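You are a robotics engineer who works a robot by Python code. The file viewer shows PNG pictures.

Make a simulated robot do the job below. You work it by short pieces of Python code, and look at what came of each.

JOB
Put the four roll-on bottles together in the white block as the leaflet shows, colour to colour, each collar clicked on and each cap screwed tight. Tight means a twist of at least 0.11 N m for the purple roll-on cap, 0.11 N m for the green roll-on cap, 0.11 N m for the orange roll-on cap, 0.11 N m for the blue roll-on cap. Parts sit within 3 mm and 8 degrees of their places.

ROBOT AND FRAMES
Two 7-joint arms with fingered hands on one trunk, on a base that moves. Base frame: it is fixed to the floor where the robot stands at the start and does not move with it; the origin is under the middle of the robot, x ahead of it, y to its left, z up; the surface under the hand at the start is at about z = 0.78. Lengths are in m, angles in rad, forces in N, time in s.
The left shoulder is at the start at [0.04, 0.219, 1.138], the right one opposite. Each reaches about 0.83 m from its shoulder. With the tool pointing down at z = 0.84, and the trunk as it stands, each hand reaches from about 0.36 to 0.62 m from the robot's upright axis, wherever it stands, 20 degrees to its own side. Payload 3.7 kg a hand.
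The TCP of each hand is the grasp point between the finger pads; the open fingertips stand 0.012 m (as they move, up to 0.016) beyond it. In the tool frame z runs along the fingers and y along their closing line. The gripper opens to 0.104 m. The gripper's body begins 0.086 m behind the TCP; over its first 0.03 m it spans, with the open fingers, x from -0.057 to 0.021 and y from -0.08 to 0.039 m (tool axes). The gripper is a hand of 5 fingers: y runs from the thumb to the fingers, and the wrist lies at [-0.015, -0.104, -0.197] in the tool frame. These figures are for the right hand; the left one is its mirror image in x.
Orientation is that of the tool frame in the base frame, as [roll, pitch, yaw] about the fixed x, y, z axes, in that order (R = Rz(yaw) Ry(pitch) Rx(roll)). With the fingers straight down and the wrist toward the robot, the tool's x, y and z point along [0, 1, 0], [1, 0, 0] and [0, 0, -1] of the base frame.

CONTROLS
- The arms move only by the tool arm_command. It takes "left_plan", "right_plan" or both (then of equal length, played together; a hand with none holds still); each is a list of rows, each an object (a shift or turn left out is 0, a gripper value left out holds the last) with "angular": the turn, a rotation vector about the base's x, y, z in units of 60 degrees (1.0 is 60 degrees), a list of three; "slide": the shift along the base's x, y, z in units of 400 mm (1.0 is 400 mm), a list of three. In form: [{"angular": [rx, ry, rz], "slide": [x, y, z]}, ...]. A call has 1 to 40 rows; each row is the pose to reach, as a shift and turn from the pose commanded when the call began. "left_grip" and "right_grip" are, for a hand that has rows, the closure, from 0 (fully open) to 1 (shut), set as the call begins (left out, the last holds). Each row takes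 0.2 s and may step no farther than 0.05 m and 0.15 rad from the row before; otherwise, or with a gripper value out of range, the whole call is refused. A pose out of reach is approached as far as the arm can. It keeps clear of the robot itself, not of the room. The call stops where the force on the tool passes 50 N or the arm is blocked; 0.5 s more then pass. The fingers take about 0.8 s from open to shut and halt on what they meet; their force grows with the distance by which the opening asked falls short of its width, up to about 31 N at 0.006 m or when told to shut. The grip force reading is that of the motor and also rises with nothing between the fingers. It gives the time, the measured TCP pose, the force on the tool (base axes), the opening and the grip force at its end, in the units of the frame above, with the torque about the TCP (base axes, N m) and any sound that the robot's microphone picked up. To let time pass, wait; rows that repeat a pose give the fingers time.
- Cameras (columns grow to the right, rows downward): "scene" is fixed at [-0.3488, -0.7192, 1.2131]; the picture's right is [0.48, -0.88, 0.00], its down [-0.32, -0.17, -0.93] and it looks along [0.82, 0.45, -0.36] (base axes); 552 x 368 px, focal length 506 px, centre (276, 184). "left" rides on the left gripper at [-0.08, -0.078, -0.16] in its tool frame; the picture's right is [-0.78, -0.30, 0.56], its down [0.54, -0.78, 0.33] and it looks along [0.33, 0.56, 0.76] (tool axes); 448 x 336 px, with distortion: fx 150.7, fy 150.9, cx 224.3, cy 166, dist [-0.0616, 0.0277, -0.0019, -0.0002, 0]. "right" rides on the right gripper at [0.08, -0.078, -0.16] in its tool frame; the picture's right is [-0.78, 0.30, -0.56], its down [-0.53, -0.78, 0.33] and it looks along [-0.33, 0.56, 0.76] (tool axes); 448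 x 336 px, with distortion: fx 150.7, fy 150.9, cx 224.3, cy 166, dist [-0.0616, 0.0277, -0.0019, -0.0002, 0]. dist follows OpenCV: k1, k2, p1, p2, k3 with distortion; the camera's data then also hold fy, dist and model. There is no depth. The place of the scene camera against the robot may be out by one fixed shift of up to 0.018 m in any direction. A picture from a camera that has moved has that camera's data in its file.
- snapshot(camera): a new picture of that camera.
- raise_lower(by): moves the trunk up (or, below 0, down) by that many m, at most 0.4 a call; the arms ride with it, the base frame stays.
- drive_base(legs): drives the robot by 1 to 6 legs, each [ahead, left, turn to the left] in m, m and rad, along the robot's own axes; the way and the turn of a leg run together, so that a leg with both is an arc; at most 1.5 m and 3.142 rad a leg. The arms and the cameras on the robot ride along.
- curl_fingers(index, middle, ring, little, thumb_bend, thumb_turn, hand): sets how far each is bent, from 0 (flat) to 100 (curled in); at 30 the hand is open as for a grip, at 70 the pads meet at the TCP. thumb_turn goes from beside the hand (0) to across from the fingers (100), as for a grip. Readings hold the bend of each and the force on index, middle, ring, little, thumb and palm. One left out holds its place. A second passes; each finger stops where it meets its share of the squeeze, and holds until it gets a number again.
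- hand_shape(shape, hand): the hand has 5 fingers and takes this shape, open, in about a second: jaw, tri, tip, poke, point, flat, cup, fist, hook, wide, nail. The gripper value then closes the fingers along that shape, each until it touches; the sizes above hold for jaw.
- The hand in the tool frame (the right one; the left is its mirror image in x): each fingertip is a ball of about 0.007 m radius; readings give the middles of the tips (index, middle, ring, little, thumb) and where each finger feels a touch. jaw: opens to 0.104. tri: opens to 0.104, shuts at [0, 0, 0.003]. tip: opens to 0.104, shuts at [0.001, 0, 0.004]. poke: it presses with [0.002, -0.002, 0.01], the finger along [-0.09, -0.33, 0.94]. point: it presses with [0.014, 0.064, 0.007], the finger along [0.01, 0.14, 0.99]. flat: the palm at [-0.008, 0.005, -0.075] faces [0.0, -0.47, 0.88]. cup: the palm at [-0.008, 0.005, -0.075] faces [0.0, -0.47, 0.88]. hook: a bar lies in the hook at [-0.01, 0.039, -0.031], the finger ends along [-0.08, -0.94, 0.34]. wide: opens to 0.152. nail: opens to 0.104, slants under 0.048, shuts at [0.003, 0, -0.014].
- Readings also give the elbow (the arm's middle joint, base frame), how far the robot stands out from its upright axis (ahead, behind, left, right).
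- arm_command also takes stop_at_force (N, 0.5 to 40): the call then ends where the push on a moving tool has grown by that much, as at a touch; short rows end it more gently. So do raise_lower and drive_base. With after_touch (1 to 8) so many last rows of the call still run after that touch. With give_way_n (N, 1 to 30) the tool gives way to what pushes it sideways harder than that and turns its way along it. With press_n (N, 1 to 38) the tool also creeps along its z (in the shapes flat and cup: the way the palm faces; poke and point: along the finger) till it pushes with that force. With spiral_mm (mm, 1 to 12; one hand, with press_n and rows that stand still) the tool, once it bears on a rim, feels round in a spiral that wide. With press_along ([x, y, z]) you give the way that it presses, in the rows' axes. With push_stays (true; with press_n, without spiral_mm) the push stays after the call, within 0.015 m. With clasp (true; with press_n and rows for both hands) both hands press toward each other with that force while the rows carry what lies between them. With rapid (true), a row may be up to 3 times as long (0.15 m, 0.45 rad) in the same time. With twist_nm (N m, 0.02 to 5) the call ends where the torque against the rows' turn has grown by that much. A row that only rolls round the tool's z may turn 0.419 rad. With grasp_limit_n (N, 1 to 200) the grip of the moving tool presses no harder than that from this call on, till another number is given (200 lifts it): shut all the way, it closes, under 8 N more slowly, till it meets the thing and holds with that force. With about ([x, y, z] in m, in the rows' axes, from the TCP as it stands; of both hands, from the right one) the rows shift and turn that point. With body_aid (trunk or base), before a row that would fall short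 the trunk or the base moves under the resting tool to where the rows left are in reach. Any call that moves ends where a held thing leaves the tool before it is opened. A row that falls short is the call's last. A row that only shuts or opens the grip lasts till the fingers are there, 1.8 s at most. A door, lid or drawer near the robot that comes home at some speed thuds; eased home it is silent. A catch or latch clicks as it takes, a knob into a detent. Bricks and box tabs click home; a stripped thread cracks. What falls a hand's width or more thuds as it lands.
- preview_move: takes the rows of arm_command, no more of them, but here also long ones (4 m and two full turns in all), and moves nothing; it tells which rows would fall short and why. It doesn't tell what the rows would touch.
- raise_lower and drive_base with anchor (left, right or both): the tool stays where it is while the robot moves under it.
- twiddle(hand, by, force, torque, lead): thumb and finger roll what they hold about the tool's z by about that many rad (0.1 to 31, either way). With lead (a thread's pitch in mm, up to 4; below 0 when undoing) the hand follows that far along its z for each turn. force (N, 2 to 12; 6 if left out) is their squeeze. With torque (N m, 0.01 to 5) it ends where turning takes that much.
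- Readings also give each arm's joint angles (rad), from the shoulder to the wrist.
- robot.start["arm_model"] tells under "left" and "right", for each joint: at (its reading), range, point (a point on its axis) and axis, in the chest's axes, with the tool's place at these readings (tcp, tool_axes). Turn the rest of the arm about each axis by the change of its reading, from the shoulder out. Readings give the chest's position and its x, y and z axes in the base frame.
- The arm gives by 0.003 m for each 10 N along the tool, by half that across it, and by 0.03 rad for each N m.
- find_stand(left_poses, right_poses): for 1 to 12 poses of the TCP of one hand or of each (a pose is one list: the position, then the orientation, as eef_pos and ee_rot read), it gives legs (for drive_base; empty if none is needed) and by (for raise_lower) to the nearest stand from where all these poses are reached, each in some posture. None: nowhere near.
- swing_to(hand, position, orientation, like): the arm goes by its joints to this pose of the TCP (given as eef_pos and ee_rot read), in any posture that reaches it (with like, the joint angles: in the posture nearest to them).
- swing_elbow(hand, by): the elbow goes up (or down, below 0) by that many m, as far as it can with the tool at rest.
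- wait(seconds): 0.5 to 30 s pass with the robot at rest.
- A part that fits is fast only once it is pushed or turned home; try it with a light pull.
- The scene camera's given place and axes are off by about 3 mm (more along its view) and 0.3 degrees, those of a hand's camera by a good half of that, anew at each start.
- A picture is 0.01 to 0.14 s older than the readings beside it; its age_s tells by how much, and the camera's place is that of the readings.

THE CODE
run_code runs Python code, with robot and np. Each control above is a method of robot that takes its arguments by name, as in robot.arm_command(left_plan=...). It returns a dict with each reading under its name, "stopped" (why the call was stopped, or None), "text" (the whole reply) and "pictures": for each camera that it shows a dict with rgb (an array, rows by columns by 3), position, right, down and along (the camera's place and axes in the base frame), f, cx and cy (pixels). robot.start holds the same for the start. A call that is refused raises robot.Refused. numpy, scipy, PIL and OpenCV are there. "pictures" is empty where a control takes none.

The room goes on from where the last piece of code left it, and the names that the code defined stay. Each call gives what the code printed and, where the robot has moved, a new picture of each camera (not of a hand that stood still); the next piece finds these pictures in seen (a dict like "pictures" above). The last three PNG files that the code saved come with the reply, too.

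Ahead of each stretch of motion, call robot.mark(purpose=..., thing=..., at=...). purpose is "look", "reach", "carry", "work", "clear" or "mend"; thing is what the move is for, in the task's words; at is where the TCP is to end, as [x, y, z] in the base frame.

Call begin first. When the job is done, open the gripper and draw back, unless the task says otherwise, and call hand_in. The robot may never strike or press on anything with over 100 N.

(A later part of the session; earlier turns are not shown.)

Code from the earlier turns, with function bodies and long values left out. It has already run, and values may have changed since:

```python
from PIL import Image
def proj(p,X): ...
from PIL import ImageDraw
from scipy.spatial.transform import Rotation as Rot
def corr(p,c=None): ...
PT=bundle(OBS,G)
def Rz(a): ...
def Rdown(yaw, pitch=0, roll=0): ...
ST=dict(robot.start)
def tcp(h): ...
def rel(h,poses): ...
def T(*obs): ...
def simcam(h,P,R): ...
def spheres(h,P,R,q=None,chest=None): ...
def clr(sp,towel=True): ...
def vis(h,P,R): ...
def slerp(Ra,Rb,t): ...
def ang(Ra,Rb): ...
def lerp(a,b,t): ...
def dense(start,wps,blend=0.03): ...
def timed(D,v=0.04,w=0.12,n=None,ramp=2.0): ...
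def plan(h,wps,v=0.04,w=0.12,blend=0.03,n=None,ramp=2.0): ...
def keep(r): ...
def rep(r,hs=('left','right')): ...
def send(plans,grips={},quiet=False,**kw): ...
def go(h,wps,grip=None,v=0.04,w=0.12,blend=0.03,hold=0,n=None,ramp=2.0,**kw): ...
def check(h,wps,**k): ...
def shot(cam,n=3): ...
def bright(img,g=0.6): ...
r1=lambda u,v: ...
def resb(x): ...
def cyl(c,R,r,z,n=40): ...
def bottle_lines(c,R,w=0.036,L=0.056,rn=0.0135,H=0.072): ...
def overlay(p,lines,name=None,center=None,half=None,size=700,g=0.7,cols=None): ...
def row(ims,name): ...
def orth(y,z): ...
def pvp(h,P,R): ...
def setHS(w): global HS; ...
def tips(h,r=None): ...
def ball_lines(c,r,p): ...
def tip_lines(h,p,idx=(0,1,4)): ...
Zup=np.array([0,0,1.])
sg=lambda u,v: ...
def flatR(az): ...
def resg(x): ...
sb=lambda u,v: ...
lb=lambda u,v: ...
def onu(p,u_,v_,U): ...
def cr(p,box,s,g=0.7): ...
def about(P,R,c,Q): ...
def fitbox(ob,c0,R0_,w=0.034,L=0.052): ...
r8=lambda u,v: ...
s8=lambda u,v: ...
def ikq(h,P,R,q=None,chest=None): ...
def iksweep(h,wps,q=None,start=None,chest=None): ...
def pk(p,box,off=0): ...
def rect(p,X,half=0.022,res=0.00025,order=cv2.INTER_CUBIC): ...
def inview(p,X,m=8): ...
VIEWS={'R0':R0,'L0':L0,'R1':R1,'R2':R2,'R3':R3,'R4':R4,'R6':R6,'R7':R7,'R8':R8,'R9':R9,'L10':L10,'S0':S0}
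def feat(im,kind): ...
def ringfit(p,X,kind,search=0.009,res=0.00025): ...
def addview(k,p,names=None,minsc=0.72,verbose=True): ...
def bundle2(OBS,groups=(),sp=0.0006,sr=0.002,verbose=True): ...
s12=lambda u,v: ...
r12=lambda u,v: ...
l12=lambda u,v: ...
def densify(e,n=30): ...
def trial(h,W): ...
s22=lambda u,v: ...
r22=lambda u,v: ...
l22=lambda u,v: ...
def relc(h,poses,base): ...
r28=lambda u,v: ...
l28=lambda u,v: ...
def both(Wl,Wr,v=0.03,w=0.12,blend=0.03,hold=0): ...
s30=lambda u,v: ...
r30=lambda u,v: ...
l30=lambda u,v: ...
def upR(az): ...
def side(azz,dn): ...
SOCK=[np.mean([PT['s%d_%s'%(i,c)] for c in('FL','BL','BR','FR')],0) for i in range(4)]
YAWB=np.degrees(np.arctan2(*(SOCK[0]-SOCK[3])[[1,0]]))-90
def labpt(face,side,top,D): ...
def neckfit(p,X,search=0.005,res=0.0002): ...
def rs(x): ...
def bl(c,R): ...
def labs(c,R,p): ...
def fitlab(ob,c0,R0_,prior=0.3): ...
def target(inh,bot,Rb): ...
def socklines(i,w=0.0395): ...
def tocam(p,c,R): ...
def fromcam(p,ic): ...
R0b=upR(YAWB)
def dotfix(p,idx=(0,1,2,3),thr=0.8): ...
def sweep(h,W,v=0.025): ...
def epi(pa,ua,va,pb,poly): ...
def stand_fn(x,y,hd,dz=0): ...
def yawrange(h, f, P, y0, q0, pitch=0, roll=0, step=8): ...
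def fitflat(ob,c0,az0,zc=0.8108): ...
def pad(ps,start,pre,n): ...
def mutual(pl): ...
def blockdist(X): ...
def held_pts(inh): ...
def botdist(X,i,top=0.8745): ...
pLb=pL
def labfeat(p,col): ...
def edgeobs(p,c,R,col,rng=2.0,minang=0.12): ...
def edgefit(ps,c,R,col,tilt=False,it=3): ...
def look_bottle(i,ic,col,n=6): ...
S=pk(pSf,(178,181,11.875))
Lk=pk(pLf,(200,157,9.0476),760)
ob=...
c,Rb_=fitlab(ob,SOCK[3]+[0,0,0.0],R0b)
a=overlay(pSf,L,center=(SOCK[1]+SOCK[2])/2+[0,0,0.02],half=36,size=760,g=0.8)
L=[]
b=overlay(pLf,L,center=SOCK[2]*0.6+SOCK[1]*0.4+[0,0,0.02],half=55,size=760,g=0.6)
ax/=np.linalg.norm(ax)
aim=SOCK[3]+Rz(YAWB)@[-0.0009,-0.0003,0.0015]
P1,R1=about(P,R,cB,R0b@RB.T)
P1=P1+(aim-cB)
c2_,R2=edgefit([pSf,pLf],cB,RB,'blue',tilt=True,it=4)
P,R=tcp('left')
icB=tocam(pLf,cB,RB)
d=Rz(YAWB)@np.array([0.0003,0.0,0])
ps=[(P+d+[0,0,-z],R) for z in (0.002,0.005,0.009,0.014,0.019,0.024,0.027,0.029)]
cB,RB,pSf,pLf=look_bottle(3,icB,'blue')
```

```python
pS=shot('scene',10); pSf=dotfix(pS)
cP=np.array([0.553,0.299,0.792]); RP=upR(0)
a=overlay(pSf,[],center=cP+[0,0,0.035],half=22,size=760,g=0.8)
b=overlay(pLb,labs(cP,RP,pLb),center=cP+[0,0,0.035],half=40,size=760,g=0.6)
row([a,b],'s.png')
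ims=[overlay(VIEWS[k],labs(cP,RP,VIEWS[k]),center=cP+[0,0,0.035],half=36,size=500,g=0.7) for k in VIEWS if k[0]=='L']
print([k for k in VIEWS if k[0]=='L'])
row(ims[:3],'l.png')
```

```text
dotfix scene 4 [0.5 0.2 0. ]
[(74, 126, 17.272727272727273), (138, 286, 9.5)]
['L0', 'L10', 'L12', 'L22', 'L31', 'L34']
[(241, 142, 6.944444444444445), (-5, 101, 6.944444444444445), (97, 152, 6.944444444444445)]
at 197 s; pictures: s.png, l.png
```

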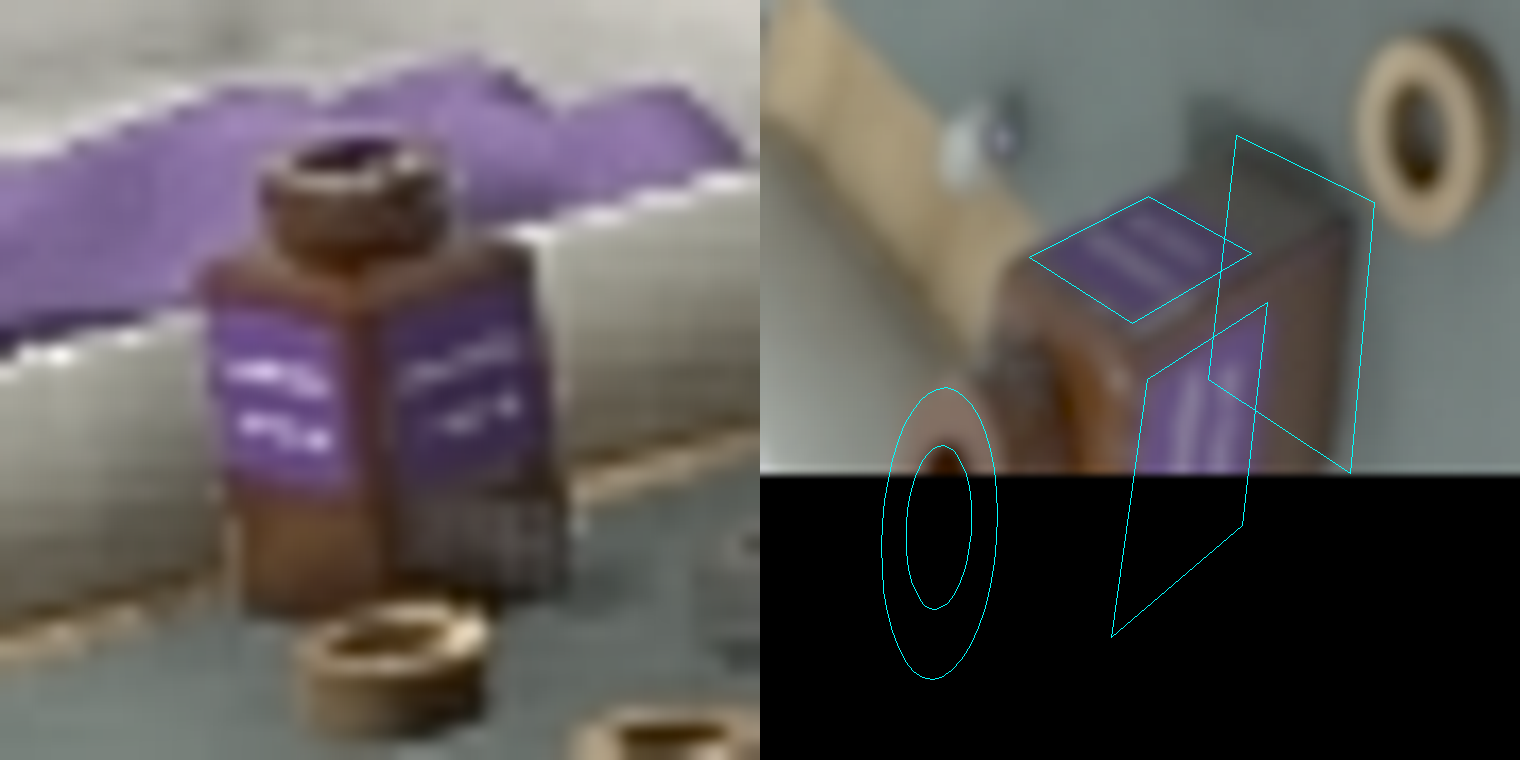

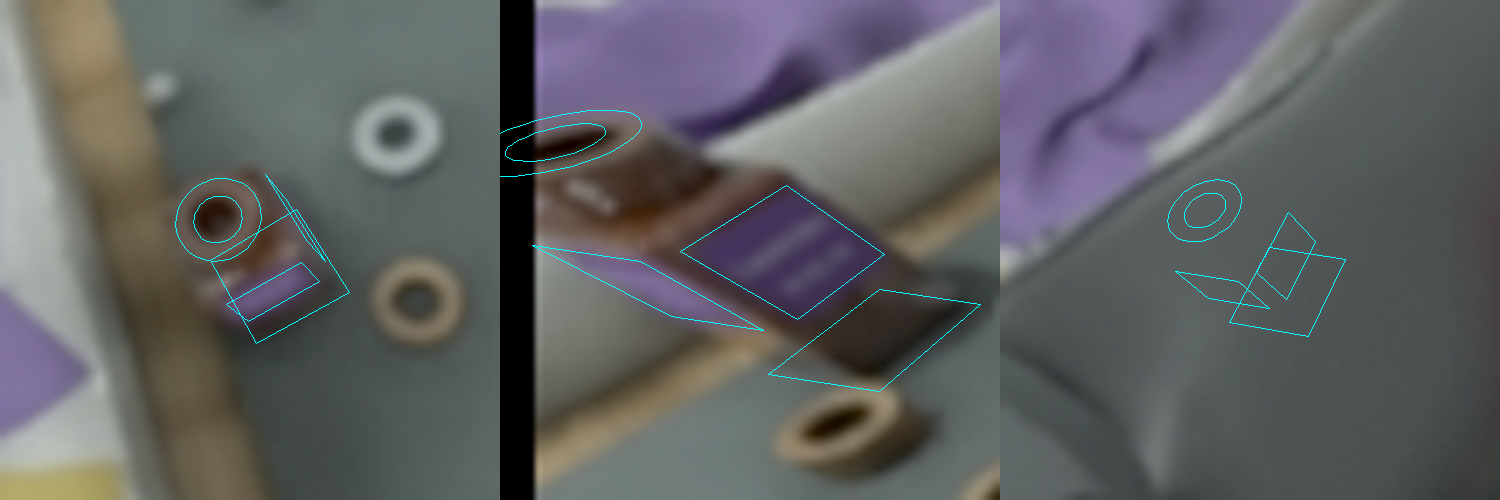

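```python
for ps in ([pSf],[VIEWS['L0']],[VIEWS['L10']],[pSf,VIEWS['L10'],VIEWS['L0']]): cP_,RP_=edgefit(ps,cP,RP,'purple')
cP,RP=cP_,RP_; azP=np.degrees(np.arctan2(RP[1,0],RP[0,0]))
P,R=tcp('left'); Rg=Rdown(azP); Pg=cP+[0,0,0.0495]
setHS(0.056)
W=[(P+[0,0,0.04],R),(np.array([0.42,0.0,0.93]),slerp(R,Rg,0.45)),(Pg+[-0.008,-0.012,0.058],slerp(R,Rg,0.97)),(Pg+[0,0,0.03],Rg)]
trial('left',W+[(Pg,Rg)])
Ri=Rdown(YAWB); Pi=SOCK[0]+[0,0,0.0495]
W2=W+[(Pg,Rg),(Pg+[0,0,0.05],Rg),(Pi+[0.02,0.03,0.03],Ri),(Pi,Ri),(Pi-[0,0,0.025],Ri)]
print(iksweep('left',W2)); print(robot.preview_move(left_plan=rel('left',W2))['text'].split('\n')[0])
```

```text
n [40] rms 0.18 c [0.5508 0.2975 0.792 ] az 0.27 axis [0. 0. 1.] nuis [-0.   -0.01  0.31]
n [20] rms 0.1 c [0.5538 0.3001 0.792 ] az -3.12 axis [0. 0. 1.] nuis [0.01 0.01 0.83]
n [40] rms 0.19 c [0.5533 0.2971 0.792 ] az -1.27 axis [0. 0. 1.] nuis [-0.03  0.06  0.49]
n [40, 40, 20] rms 0.24 c [0.5541 0.2997 0.792 ] az -1.09 axis [0. 0. 1.] nuis [-0.19  0.36  0.31  0.52  0.36  0.47 -0.18  0.2   0.76]
20 every row is in reach | q [ 1.25  1.03 -1.48  1.69  0.92 -0.92  0.84] 0.0001 0.037 ('table', 0)
(array([ 1.23595218,  0.2567224 , -1.65367303,  2.19970907,  0.57003764,
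       -1.73595253,  1.70344153]), np.float64(0.0001736802368205664))
every row is in reach
at 197 s; pictures: scene
```

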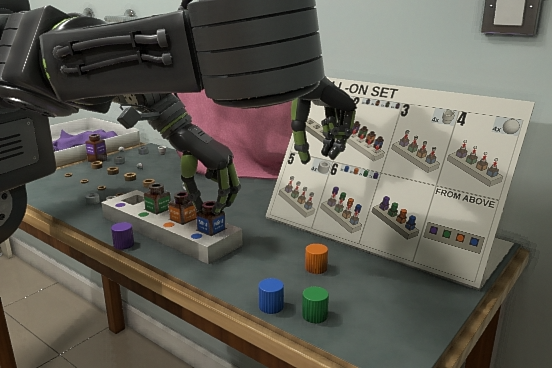

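```python
def release(h,thing,grip,up=0.04,n=2,side=(0,0,0),**kw):
    P,R=tcp(h); Pe=P+[0,0,up]+side
    robot.mark(purpose='clear',thing=thing,at=Pe.tolist())
    ps=[(P,R)]*n+timed(dense((P,R),[(Pe,R)]),v=0.025,ramp=1.0)
    return send({h:ps},{h:grip},**kw)
r=release('left','blue roll-on bottle',0.6,up=0.036,n=3)
robot.mark(purpose='reach',thing='purple roll-on bottle',at=Pg.tolist())
r=go('left',W[1:],grip=0.47,v=0.045,hold=1)
pS=shot('scene',6); pL=shot('left',5); pSf=dotfix(pS)
X,s=neckfit(pL,cP+[0,0,0.073]); print(X,s)
cP_,RP_=edgefit([pL],cP,RP,'purple')
a=overlay(pSf,labs(cP,RP,pSf)+tip_lines('left',pSf),center=cP+[0,0,0.05],half=26,size=760,g=0.8)
b=overlay(pL,labs(cP,RP,pL)+tip_lines('left',pL),center=cP+[0,0,0.05],half=48,size=760,g=0.6)
row([a,b],'s.png')
```

```text
t 199.9 stopped: None
  left pos [0.3007, -0.2501, 0.9088] rot [3.121, 0.005, 0.264] F [0.0, -0.4, 0.6] T [0.0, 0.02, -0.01] w 0.0419 gf 0.1 ff [0.1, 0.0, 0.0, 0.0, 0.1, 0.0] q [1.39, -0.16, -1.55, 1.69, 1.04, -1.07, 0.61]
  > left joints allow a turn about the tool's z of: [1.222, -0.873]
t 204.1 stopped: None
  left pos [0.5536, 0.3032, 0.8717] rot [-3.129, -0.001, 1.552] F [-0.8, 0.3, 0.3] T [0.0, 0.0, 0.04] w 0.0537 gf 0.0 ff [0.0, 0.0, 0.1, 0.0, 0.0, 0.0] q [1.31, 1.05, -1.45, 1.72, 0.99, -1.0, 0.8]
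  > left joints allow a turn about the tool's z of: [2.094, -2.793]
dotfix scene 4 [0.5 0.2 0. ]
[0.55605597 0.29991907 0.865     ] 0.8578773140907288
n [40] rms 0.2 c [0.5559 0.2997 0.792 ] az -2.31 axis [0. 0. 1.] nuis [-0.02  0.03  0.66]
[(69, 117, 14.615384615384615), (192, 149, 7.916666666666667)]
at 204 s; pictures: scene, left, s.png
```

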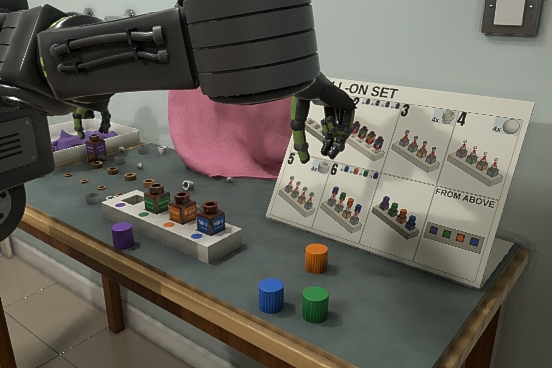

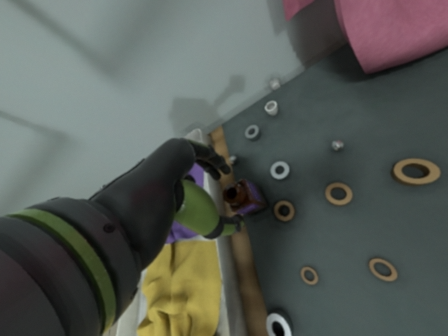

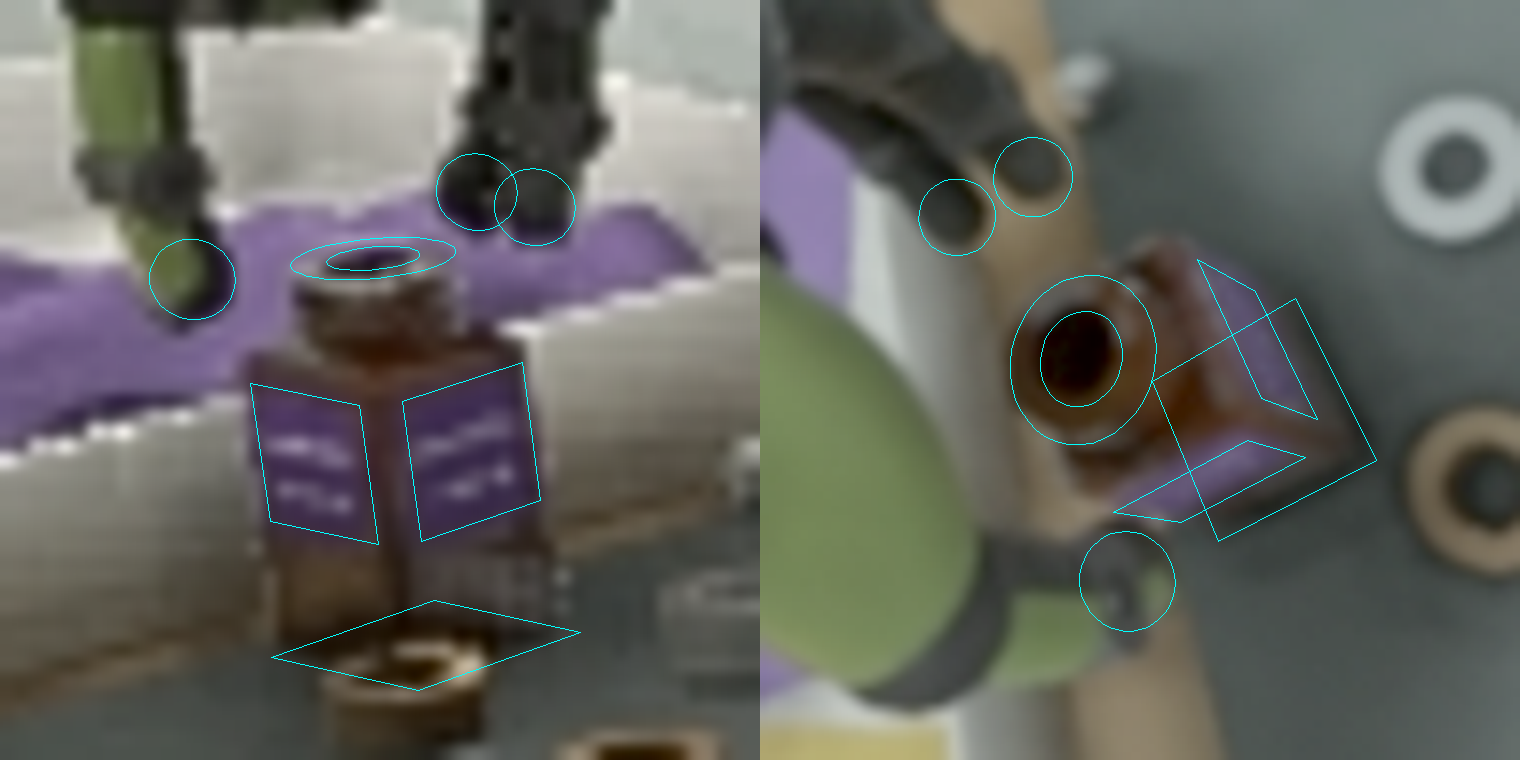

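```python
VIEWS['Lp1']=pL
Rg=Rdown(-1.8); Pg=np.array([0.5552,0.3002,0.8412])
r=go('left',[(Pg,Rg)],v=0.02)
P,R=tcp('left')
r=send({'left':[(P,R)]*5},{'left':1.0},grasp_limit_n=200)
pS=shot('scene',6); pL=shot('left',5); pSf=dotfix(pS); VIEWS['Lp2']=pL; print(ST['left_fingertips'])
X,s=neckfit(pL,cP+[0,0,0.073]); print(X,s)
cP_,RP_=edgefit([pL],cP_,RP_,'purple'); edgefit([pSf],cP_,RP_,'purple')
a=overlay(pSf,labs(cP_,RP_,pSf)+tip_lines('left',pSf),center=cP+[0,0,0.05],half=26,size=760,g=0.8)
b=overlay(pL,labs(cP_,RP_,pL),center=cP+[0,0,0.05],half=42,size=760,g=0.6)
row([a,b],'s.png')
```

```text
t 205.2 stopped: None
  left pos [0.5561, 0.2981, 0.84] rot [-3.142, 0.001, 1.542] F [-0.7, -0.6, 0.2] T [-0.02, 0.0, 0.03] w 0.0537 gf 0.1 ff [0.0, 0.0, 0.1, 0.0, 0.0, 0.1] q [1.25, 1.03, -1.46, 1.69, 0.92, -0.93, 0.83]
  > left joints allow a turn about the tool's z of: [1.92, -2.618]
t 207.5 stopped: None
  left pos [0.5564, 0.3006, 0.8414] rot [-3.142, 0.001, 1.542] F [0.15, -0.11, 0.02] T [0.0, 0.06, 0.03] w 0.0239 gf 31.1 ff [17.3, 14.5, 0.1, 0.0, 32.0, 0.0] q [1.25, 1.03, -1.46, 1.69, 0.92, -0.93, 0.82]
  > left_touch: [[-0.0103, 0.0131, 0.0038], [0.0106, 0.0156, 0.0032], -, -, [0.0011, -0.0242, 0.003]]
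  > left joints allow a turn about the tool's z of: [1.92, -2.618]
dotfix scene 4 [0.5 0.2 0. ]
[[-0.0095, 0.018, 0.0042], [0.0101, 0.0194, 0.0046], [0.0249, -0.0068, -0.0638], [0.0365, -0.007, -0.0676], [0.001, -0.0278, 0.0025]]
[0.55605597 0.30231907 0.865     ] 0.5203006863594055
n [37] rms 0.38 c [0.5531 0.3004 0.792 ] az -4.51 axis [0. 0. 1.] nuis [-0.    0.05  0.54]
n [37] rms 0.53 c [0.5516 0.2984 0.792 ] az -7.36 axis [0. 0. 1.] nuis [-0.    0.01  0.15]
[(69, 117, 14.615384615384615), (185, 154, 9.047619047619047)]
at 208 s; pictures: scene, left, s.png
```

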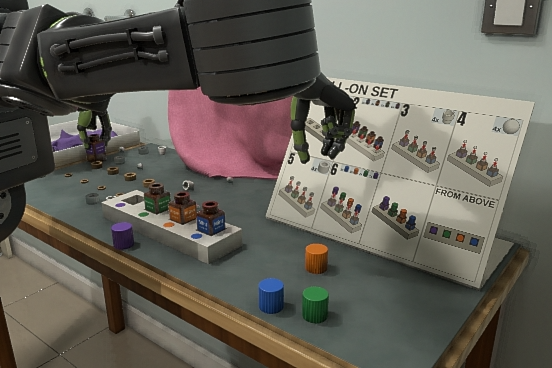

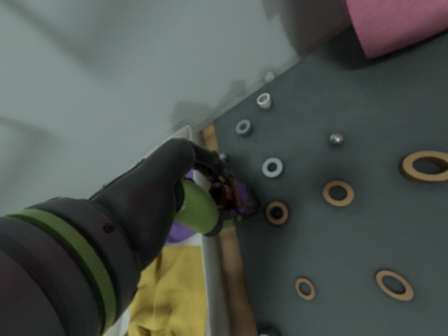

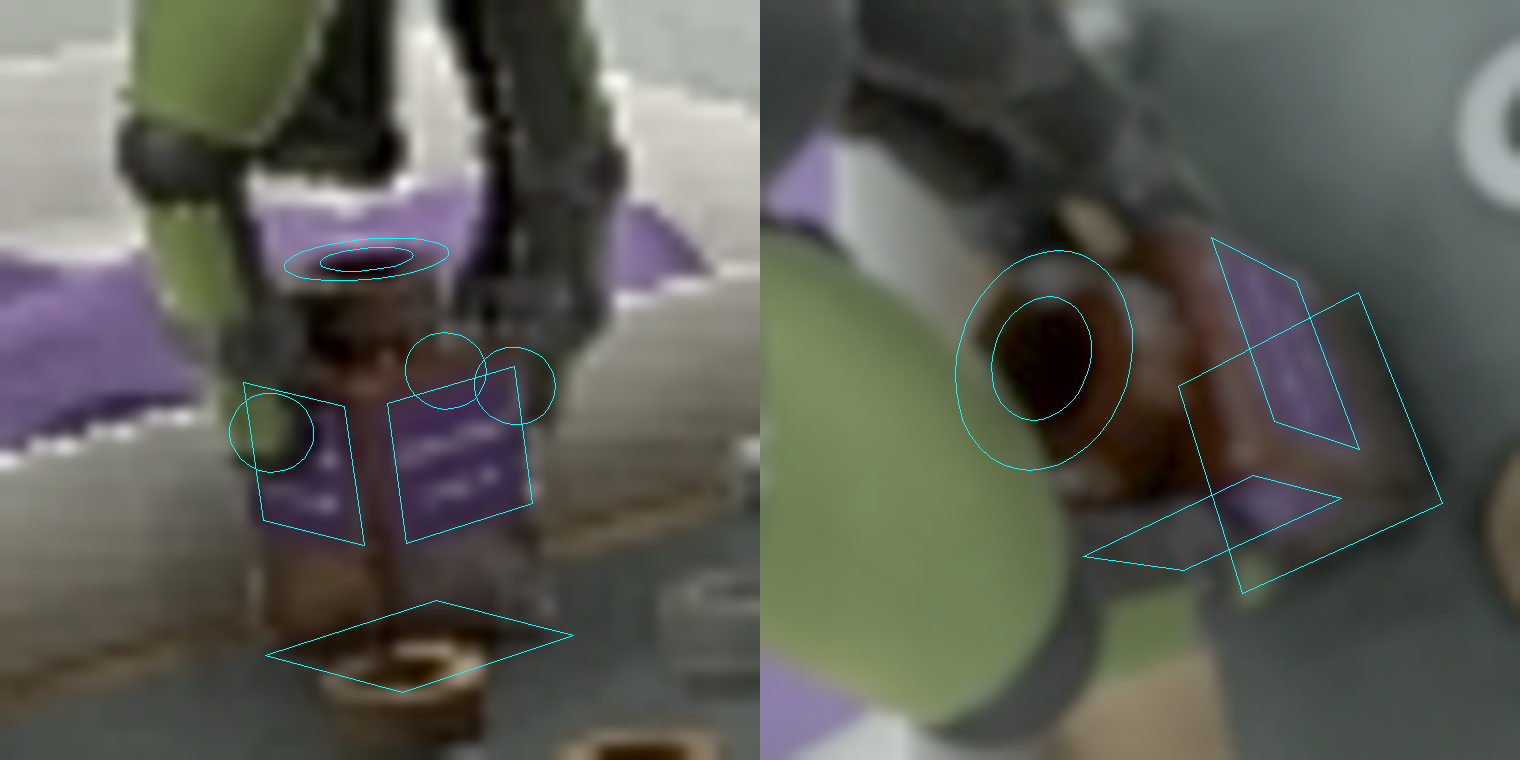

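```python
P,R=tcp('left'); cP=np.array([0.5526,0.3006,0.792]); RP=Rz(-3.8); icP=tocam(pL,cP,RP)
inh=(R.T@(cP-P),R.T@RP); print(inh[0])
Pi,Ri=target(inh,SOCK[0]+[0,0,0.004],R0b)
W=[(P+[-0.005,-0.008,0.04],R),(Pi+[0.03,0.06,0.022],slerp(R,Ri,0.9)),(Pi+[0,0.002,0.016],Ri),(Pi,Ri)]
trial('left',W)
robot.mark(purpose='carry',thing='purple roll-on bottle',at=(Pi-[0,0,0.029]).tolist())
r=go('left',W,v=0.04,hold=2)
cB,RB,pSf,pLf=look_bottle(0,icP,'purple',8)
c2_,R2=edgefit([pSf,pLf],cB,RB,'purple',tilt=True,it=4); print((Rz(-YAWB)@(c2_-SOCK[0])).round(4))
```

```text
[-6.00108728e-05 -3.81854721e-03  4.93985333e-02]
13 every row is in reach | q [ 1.27  0.23 -1.57  2.21  0.65 -1.82  1.71] 0.0002 0.047 ('table', 1)
t 210.8 stopped: None
  left pos [0.349, -0.0362, 0.8807] rot [3.138, 0.001, 1.438] F [-0.17, -0.39, -0.83] T [0.01, 0.02, 0.01] w 0.0234 gf 30.8 ff [16.2, 15.6, 0.0, 0.1, 31.9, 0.0] q [1.28, 0.23, -1.57, 2.21, 0.65, -1.82, 1.71]
  > left_touch: [[-0.0079, 0.0137, 0.0034], [0.0083, 0.014, 0.004], -, -, [-0.0005, -0.0241, 0.003]]
  > left joints allow a turn about the tool's z of: [4.538, -1.222]
dotfix scene 4 [0.4 0.1 0. ]
dotfix left 3 [-0.8 -1.5  0. ]
offset [0.0029 0.0004 0.0041] -9.7
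n [37] rms 0.44 c [ 0.3478 -0.0356  0.8304] az -13.41 axis [-0.003 -0.002  1.   ] nuis [-0.    0.01  0.22]
    [ 0.0047 -0.0008  0.0041]
n [37] rms 0.51 c [ 0.3466 -0.0347  0.8304] az -7.53 axis [-0.003 -0.002  1.   ] nuis [-0.05  0.05  0.26]
    [ 0.0034 -0.0001  0.0041]
n [36, 37] rms 0.54 c [ 0.3468 -0.0348  0.8304] az -8.49 axis [-0.003 -0.002  1.   ] nuis [-0.08  0.04  0.26 -0.04  0.02  0.24]
    [ 0.0036 -0.0002  0.0041]
[(101, 153, 11.875), (195, 160, 9.047619047619047)]
[[-0.0087, 0.0179, 0.0036], [0.0079, 0.0181, 0.0039], [0.0254, -0.0048, -0.0651], [0.0368, -0.006, -0.0703], [0.0002, -0.0274, 0.0033]]
n [38, 36] rms 0.52 c [ 0.3455 -0.0334  0.8308] az -8.59 axis [ 0.029 -0.037  0.999] nuis [-0.05  0.04  0.28 -0.03 -0.01  0.24]
[0.0021 0.0009 0.0045]
at 211 s; pictures: scene, left, s.png
```

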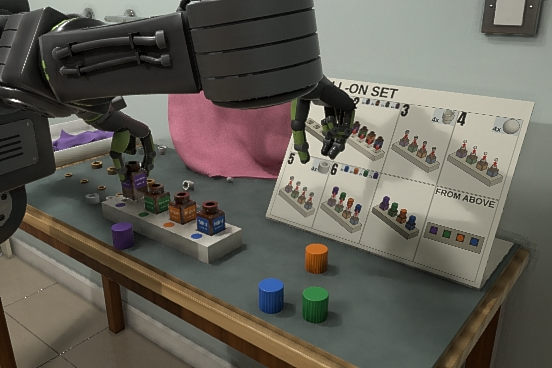

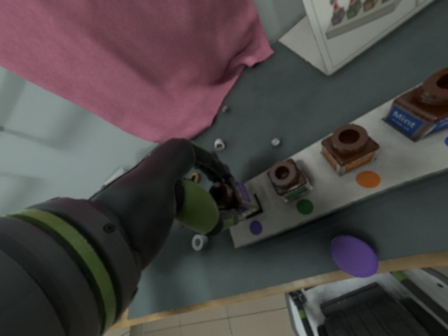

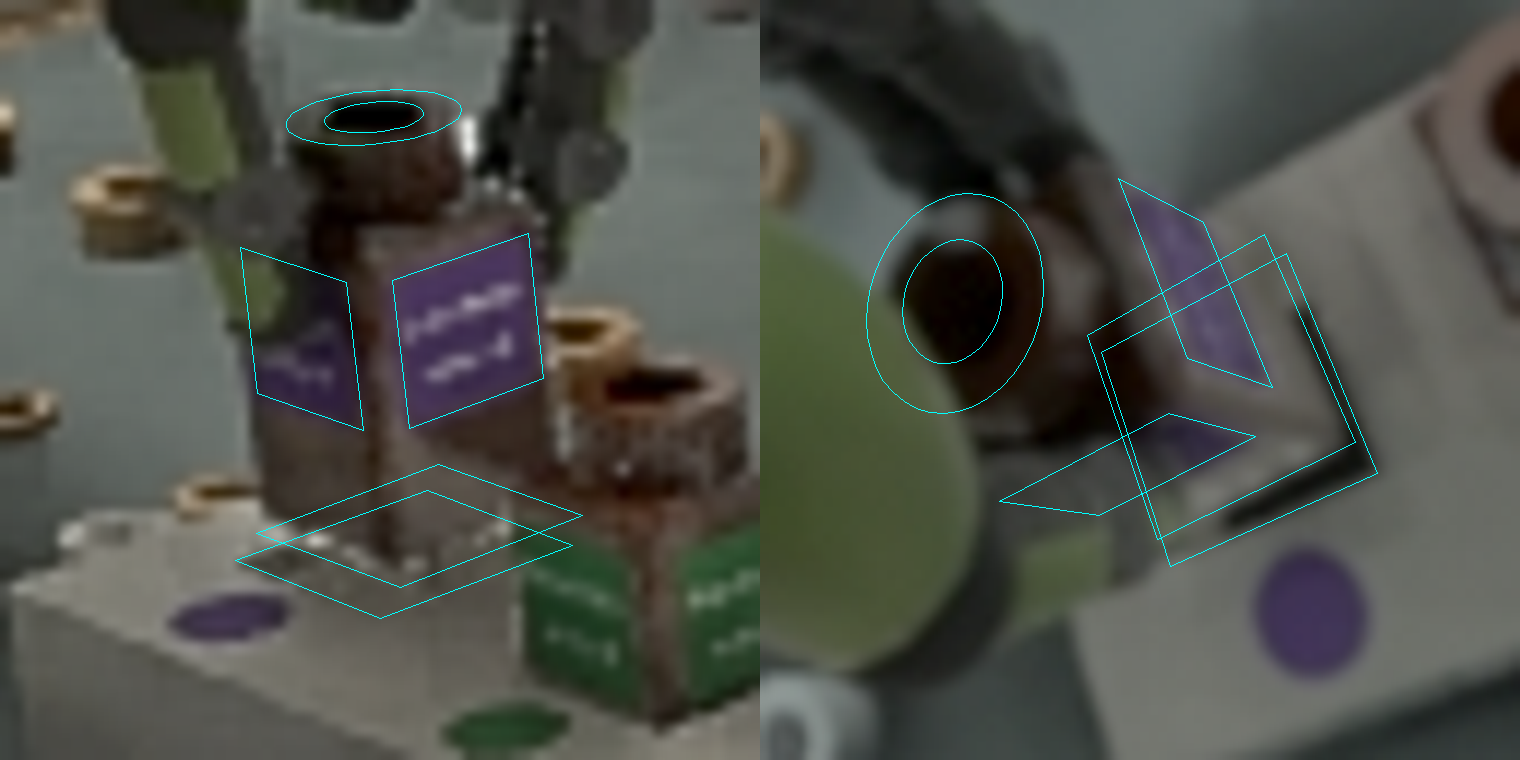

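```python
P,R=tcp('left'); cB=SOCK[0]+Rz(YAWB)@[0.0031,0.0002,0.004]; RB=Rz(-8.5); icP=tocam(pLf,cB,RB)
aim=SOCK[0]+Rz(YAWB)@[-0.0007,-0.0004,0.003]
P1,R1=about(P,R,cB,Rz(-1.3)); P1=P1+aim-cB
ps=[(P1,R1),(P1-[0,0,0.001],R1)]+[(P1-[0,0,z],R1) for z in (0.003,0.007,0.012,0.017,0.022,0.026,0.029,0.031)]
r=send({'left':ps},stop_at_force=4)
print(tcp('left')[0]-P)
cB,RB,pSf,pLf=look_bottle(0,icP,'purple',6)
```

```text
t 212.3 stopped: stopped in row 5 (left hand): the force on the tool changed by as much as was asked; the commanded pose now lies on the row's line, as far along as the tool got
  left pos [0.3449, -0.0361, 0.876] rot [3.141, -0.002, 1.408] F [0.0, 0.6, -0.2] T [-0.03, 0.01, 0.0] w 0.0234 gf 30.9 ff [16.2, 15.8, 0.0, 0.0, 32.1, 0.0] q [1.26, 0.23, -1.58, 2.22, 0.64, -1.8, 1.69]
  > left_touch: [[-0.0077, 0.0139, 0.0043], [0.0079, 0.0148, 0.0037], -, -, [0.0008, -0.0243, 0.0035]]
  > left joints allow a turn about the tool's z of: [4.538, -1.222]
  > stopped in row 5 (left hand): the force on the tool changed by as much as was asked; the commanded pose now lies on the row's line, as far along as the tool got
[-0.0041  0.0001 -0.0047]
dotfix scene 4 [0.4 0.1 0. ]
dotfix left 3 [-0.2 -0.5  0. ]
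offset [-0.0008 -0.001  -0.0008] -10.4
n [38] rms 0.52 c [ 0.3458 -0.0365  0.8255] az -22.53 axis [ 0.002 -0.     1.   ] nuis [-0.    0.02  0.13]
    [ 0.0029 -0.0021 -0.0008]
n [36] rms 0.48 c [ 0.342  -0.0349  0.8255] az -10.66 axis [0.002 0.    1.   ] nuis [-0.04  0.02  0.12]
    [-0.0012 -0.0012 -0.0008]
n [37, 36] rms 0.51 c [ 0.3423 -0.0351  0.8255] az -12.0 axis [0.002 0.    1.   ] nuis [ 0.03 -0.    0.24 -0.04  0.07  0.07]
    [-0.0008 -0.0013 -0.0008]
[(101, 153, 11.875), (191, 157, 9.047619047619047)]
[[-0.0087, 0.0179, 0.0036], [0.0089, 0.0178, 0.0037], [0.0254, -0.0048, -0.0651], [0.0368, -0.006, -0.0703], [0.0004, -0.0276, 0.0036]]
at 212 s; pictures: scene, left, s.png
```

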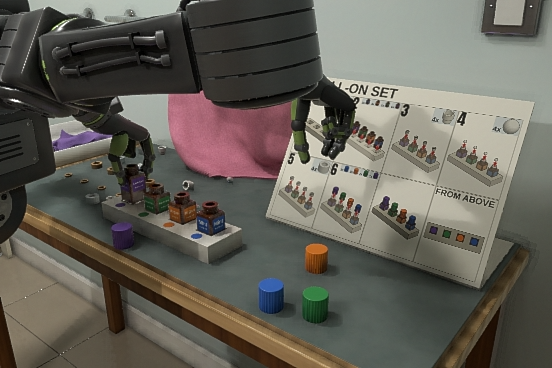

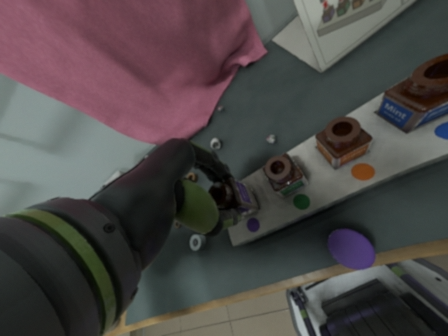

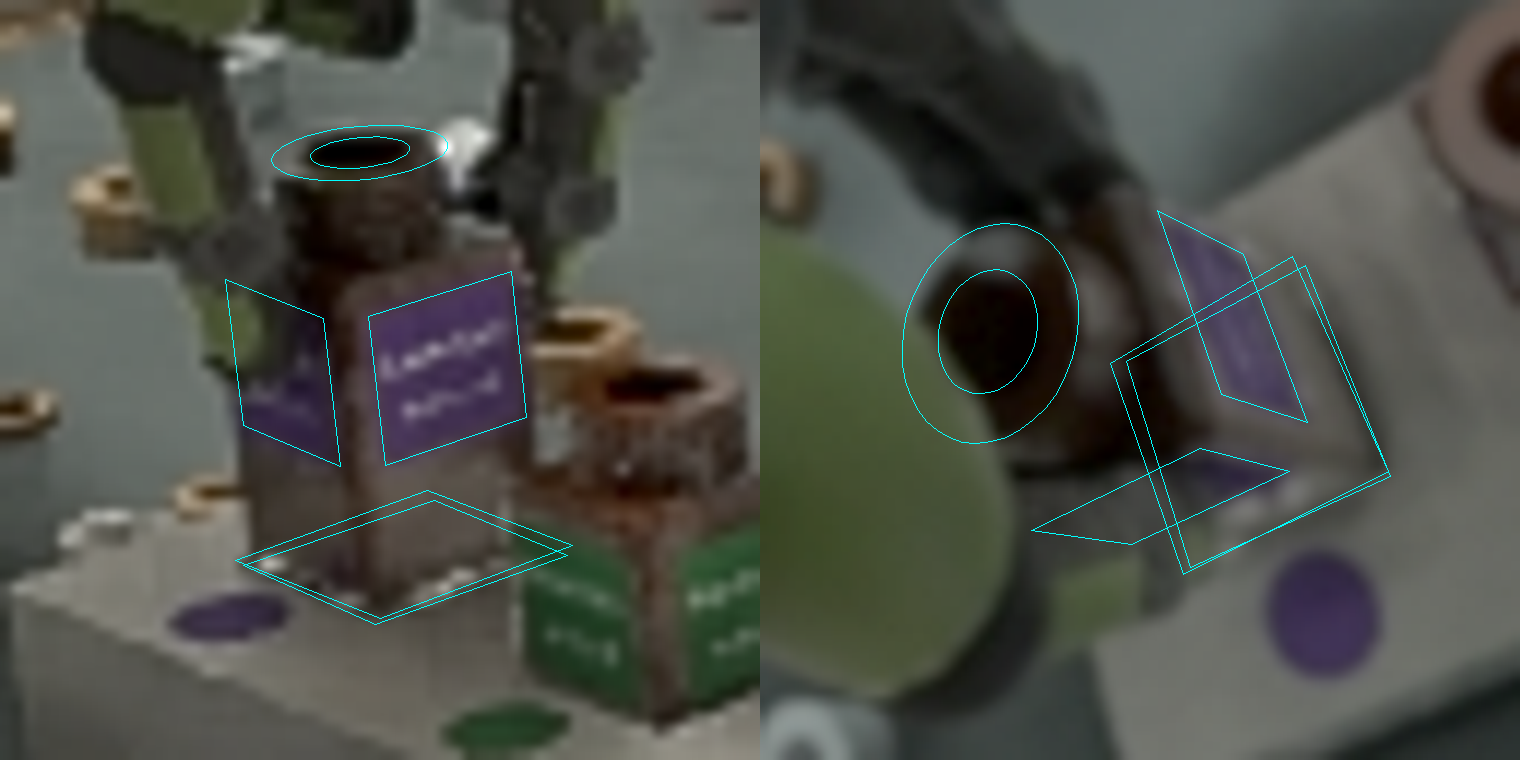

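```python
P,R=tcp('left')
robot.mark(purpose='work',thing='purple roll-on bottle',at=(P-[0,0,0.025]).tolist())
r=send({'left':[(P,R)]*3},press_n=5,press_along=[0,0,-1],spiral_mm=3)
print(tcp('left')[0]-P)
pS=shot('scene',6); pL=shot('left',4); pSf=dotfix(pS); pLf=dotfix(pL)
c0=SOCK[0]-[0,0,0.025]
a=overlay(pSf,labs(c0,R0b,pSf)[:-1]+socklines(0),center=SOCK[0]+[0,0,0.03],half=32,size=760,g=0.8)
b=overlay(pLf,labs(c0,R0b,pLf)[:-1]+socklines(0),center=SOCK[0]+[0,0,0.03],half=42,size=760,g=0.6)
row([a,b],'s.png')
```

```text
t 226.2 stopped: stopped in row 3 (left hand): it sank and bears again, or is held from two sides; the commanded pose is now the measured one
  left pos [0.345, -0.0373, 0.8531] rot [3.127, -0.037, 1.399] F [0.23, 0.61, 1.66] T [0.01, 0.04, 0.02] w 0.0232 gf 30.9 ff [17.1, 13.9, 0.0, 0.1, 31.1, 0.1] q [1.22, 0.22, -1.63, 2.18, 0.56, -1.8, 1.67]
  > left_touch: [[-0.0081, 0.0154, 0.0041], [0.0077, 0.0161, 0.0035], -, -, [-0.0002, -0.0221, 0.0032]]
  > left joints allow a turn about the tool's z of: [4.538, -1.222]
  > the left tool went since the first touch: [0.0018, -0.001, -0.0232]
  > stopped in row 3 (left hand): it sank and bears again, or is held from two sides; the commanded pose is now the measured one
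[ 1.00e-04 -1.20e-03 -2.29e-02]
dotfix scene 4 [0.5 0.1 0. ]
dotfix left 3 [-0.7 -0.1  0. ]
[(101, 153, 11.875), (182, 155, 9.047619047619047)]
at 226 s; pictures: scene, left, s.png
```

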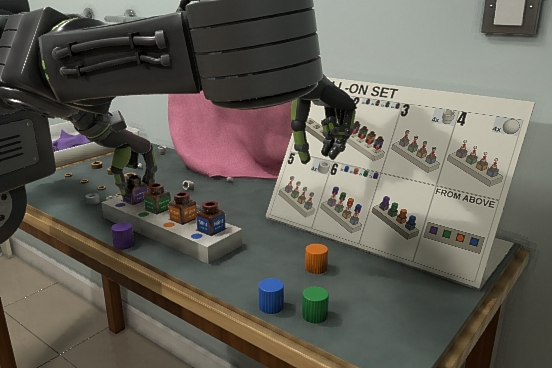

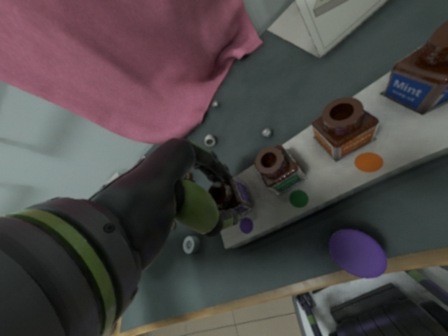

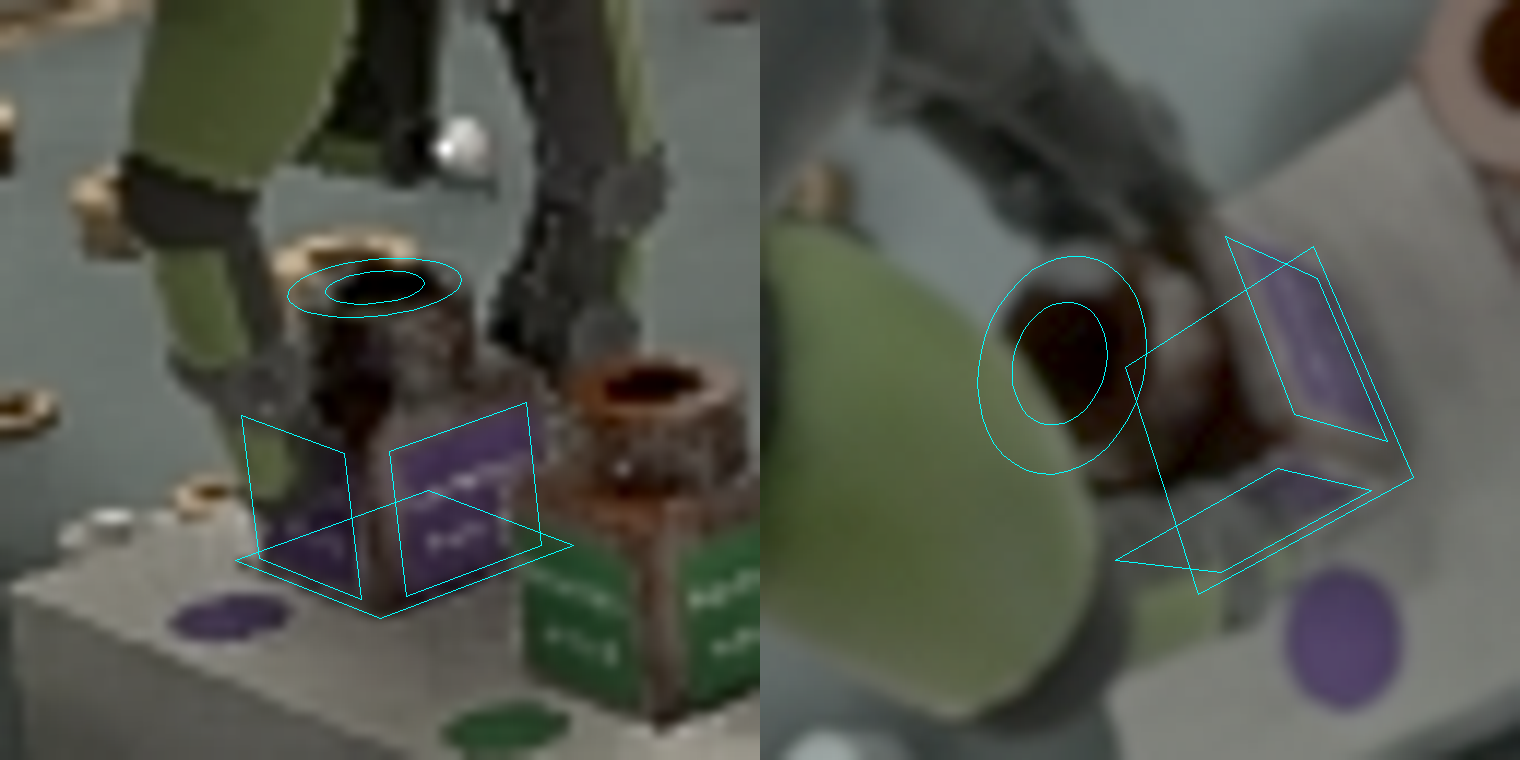

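```python
VIEWS['Lp3']=pL; VIEWS['Lb1']=pLb; VIEWS['S1']=pS
H3=np.array([0.505,-0.035,0.803]); PT['hou3']=np.array([0.4998,-0.0378,0.803])
def montage(X,keys,half_m=0.022,size=300,g=0.7,name='m.png',ncol=5,lines=None):
    ims=[]
    for k in keys:
        p=VIEWS[k] if isinstance(k,str) else k; pc=corr(p); q=proj(pc,X)[0]; Hh,Ww=p['rgb'].shape[:2]
        if not(6<q[0]<Ww-6 and 6<q[1]<Hh-6): continue
        d=(np.array(X)-pc['position'])@pc['along']; half=max(7,int(round(half_m*pc['f']/d)))
        im=overlay(p,lines(p) if lines else [],center=X,half=half,size=size,g=g); ImageDraw.Draw(im).text((4,4),(k if isinstance(k,str) else p['cam'])+' %.2f'%np.linalg.norm(X-pc['position']),fill=(255,255,0)); ims.append(im)
    nr=(len(ims)+ncol-1)//ncol; o=Image.new('RGB',(size*min(ncol,len(ims)),size*nr))
    for i,im in enumerate(ims): o.paste(im,((i%ncol)*size,(i//ncol)*size))
    o.save(name); return ims
montage(np.array(PT['hou2']),list(VIEWS),name='h2.png');
montage(np.array(PT['hou1'])-[0,0,0.009],list(VIEWS),name='h1.png');
montage(np.array(PT['hou4'])-[0,0,0.009],list(VIEWS),name='h4.png');
```

```text
at 226 s; pictures: h2.png, h1.png, h4.png
```

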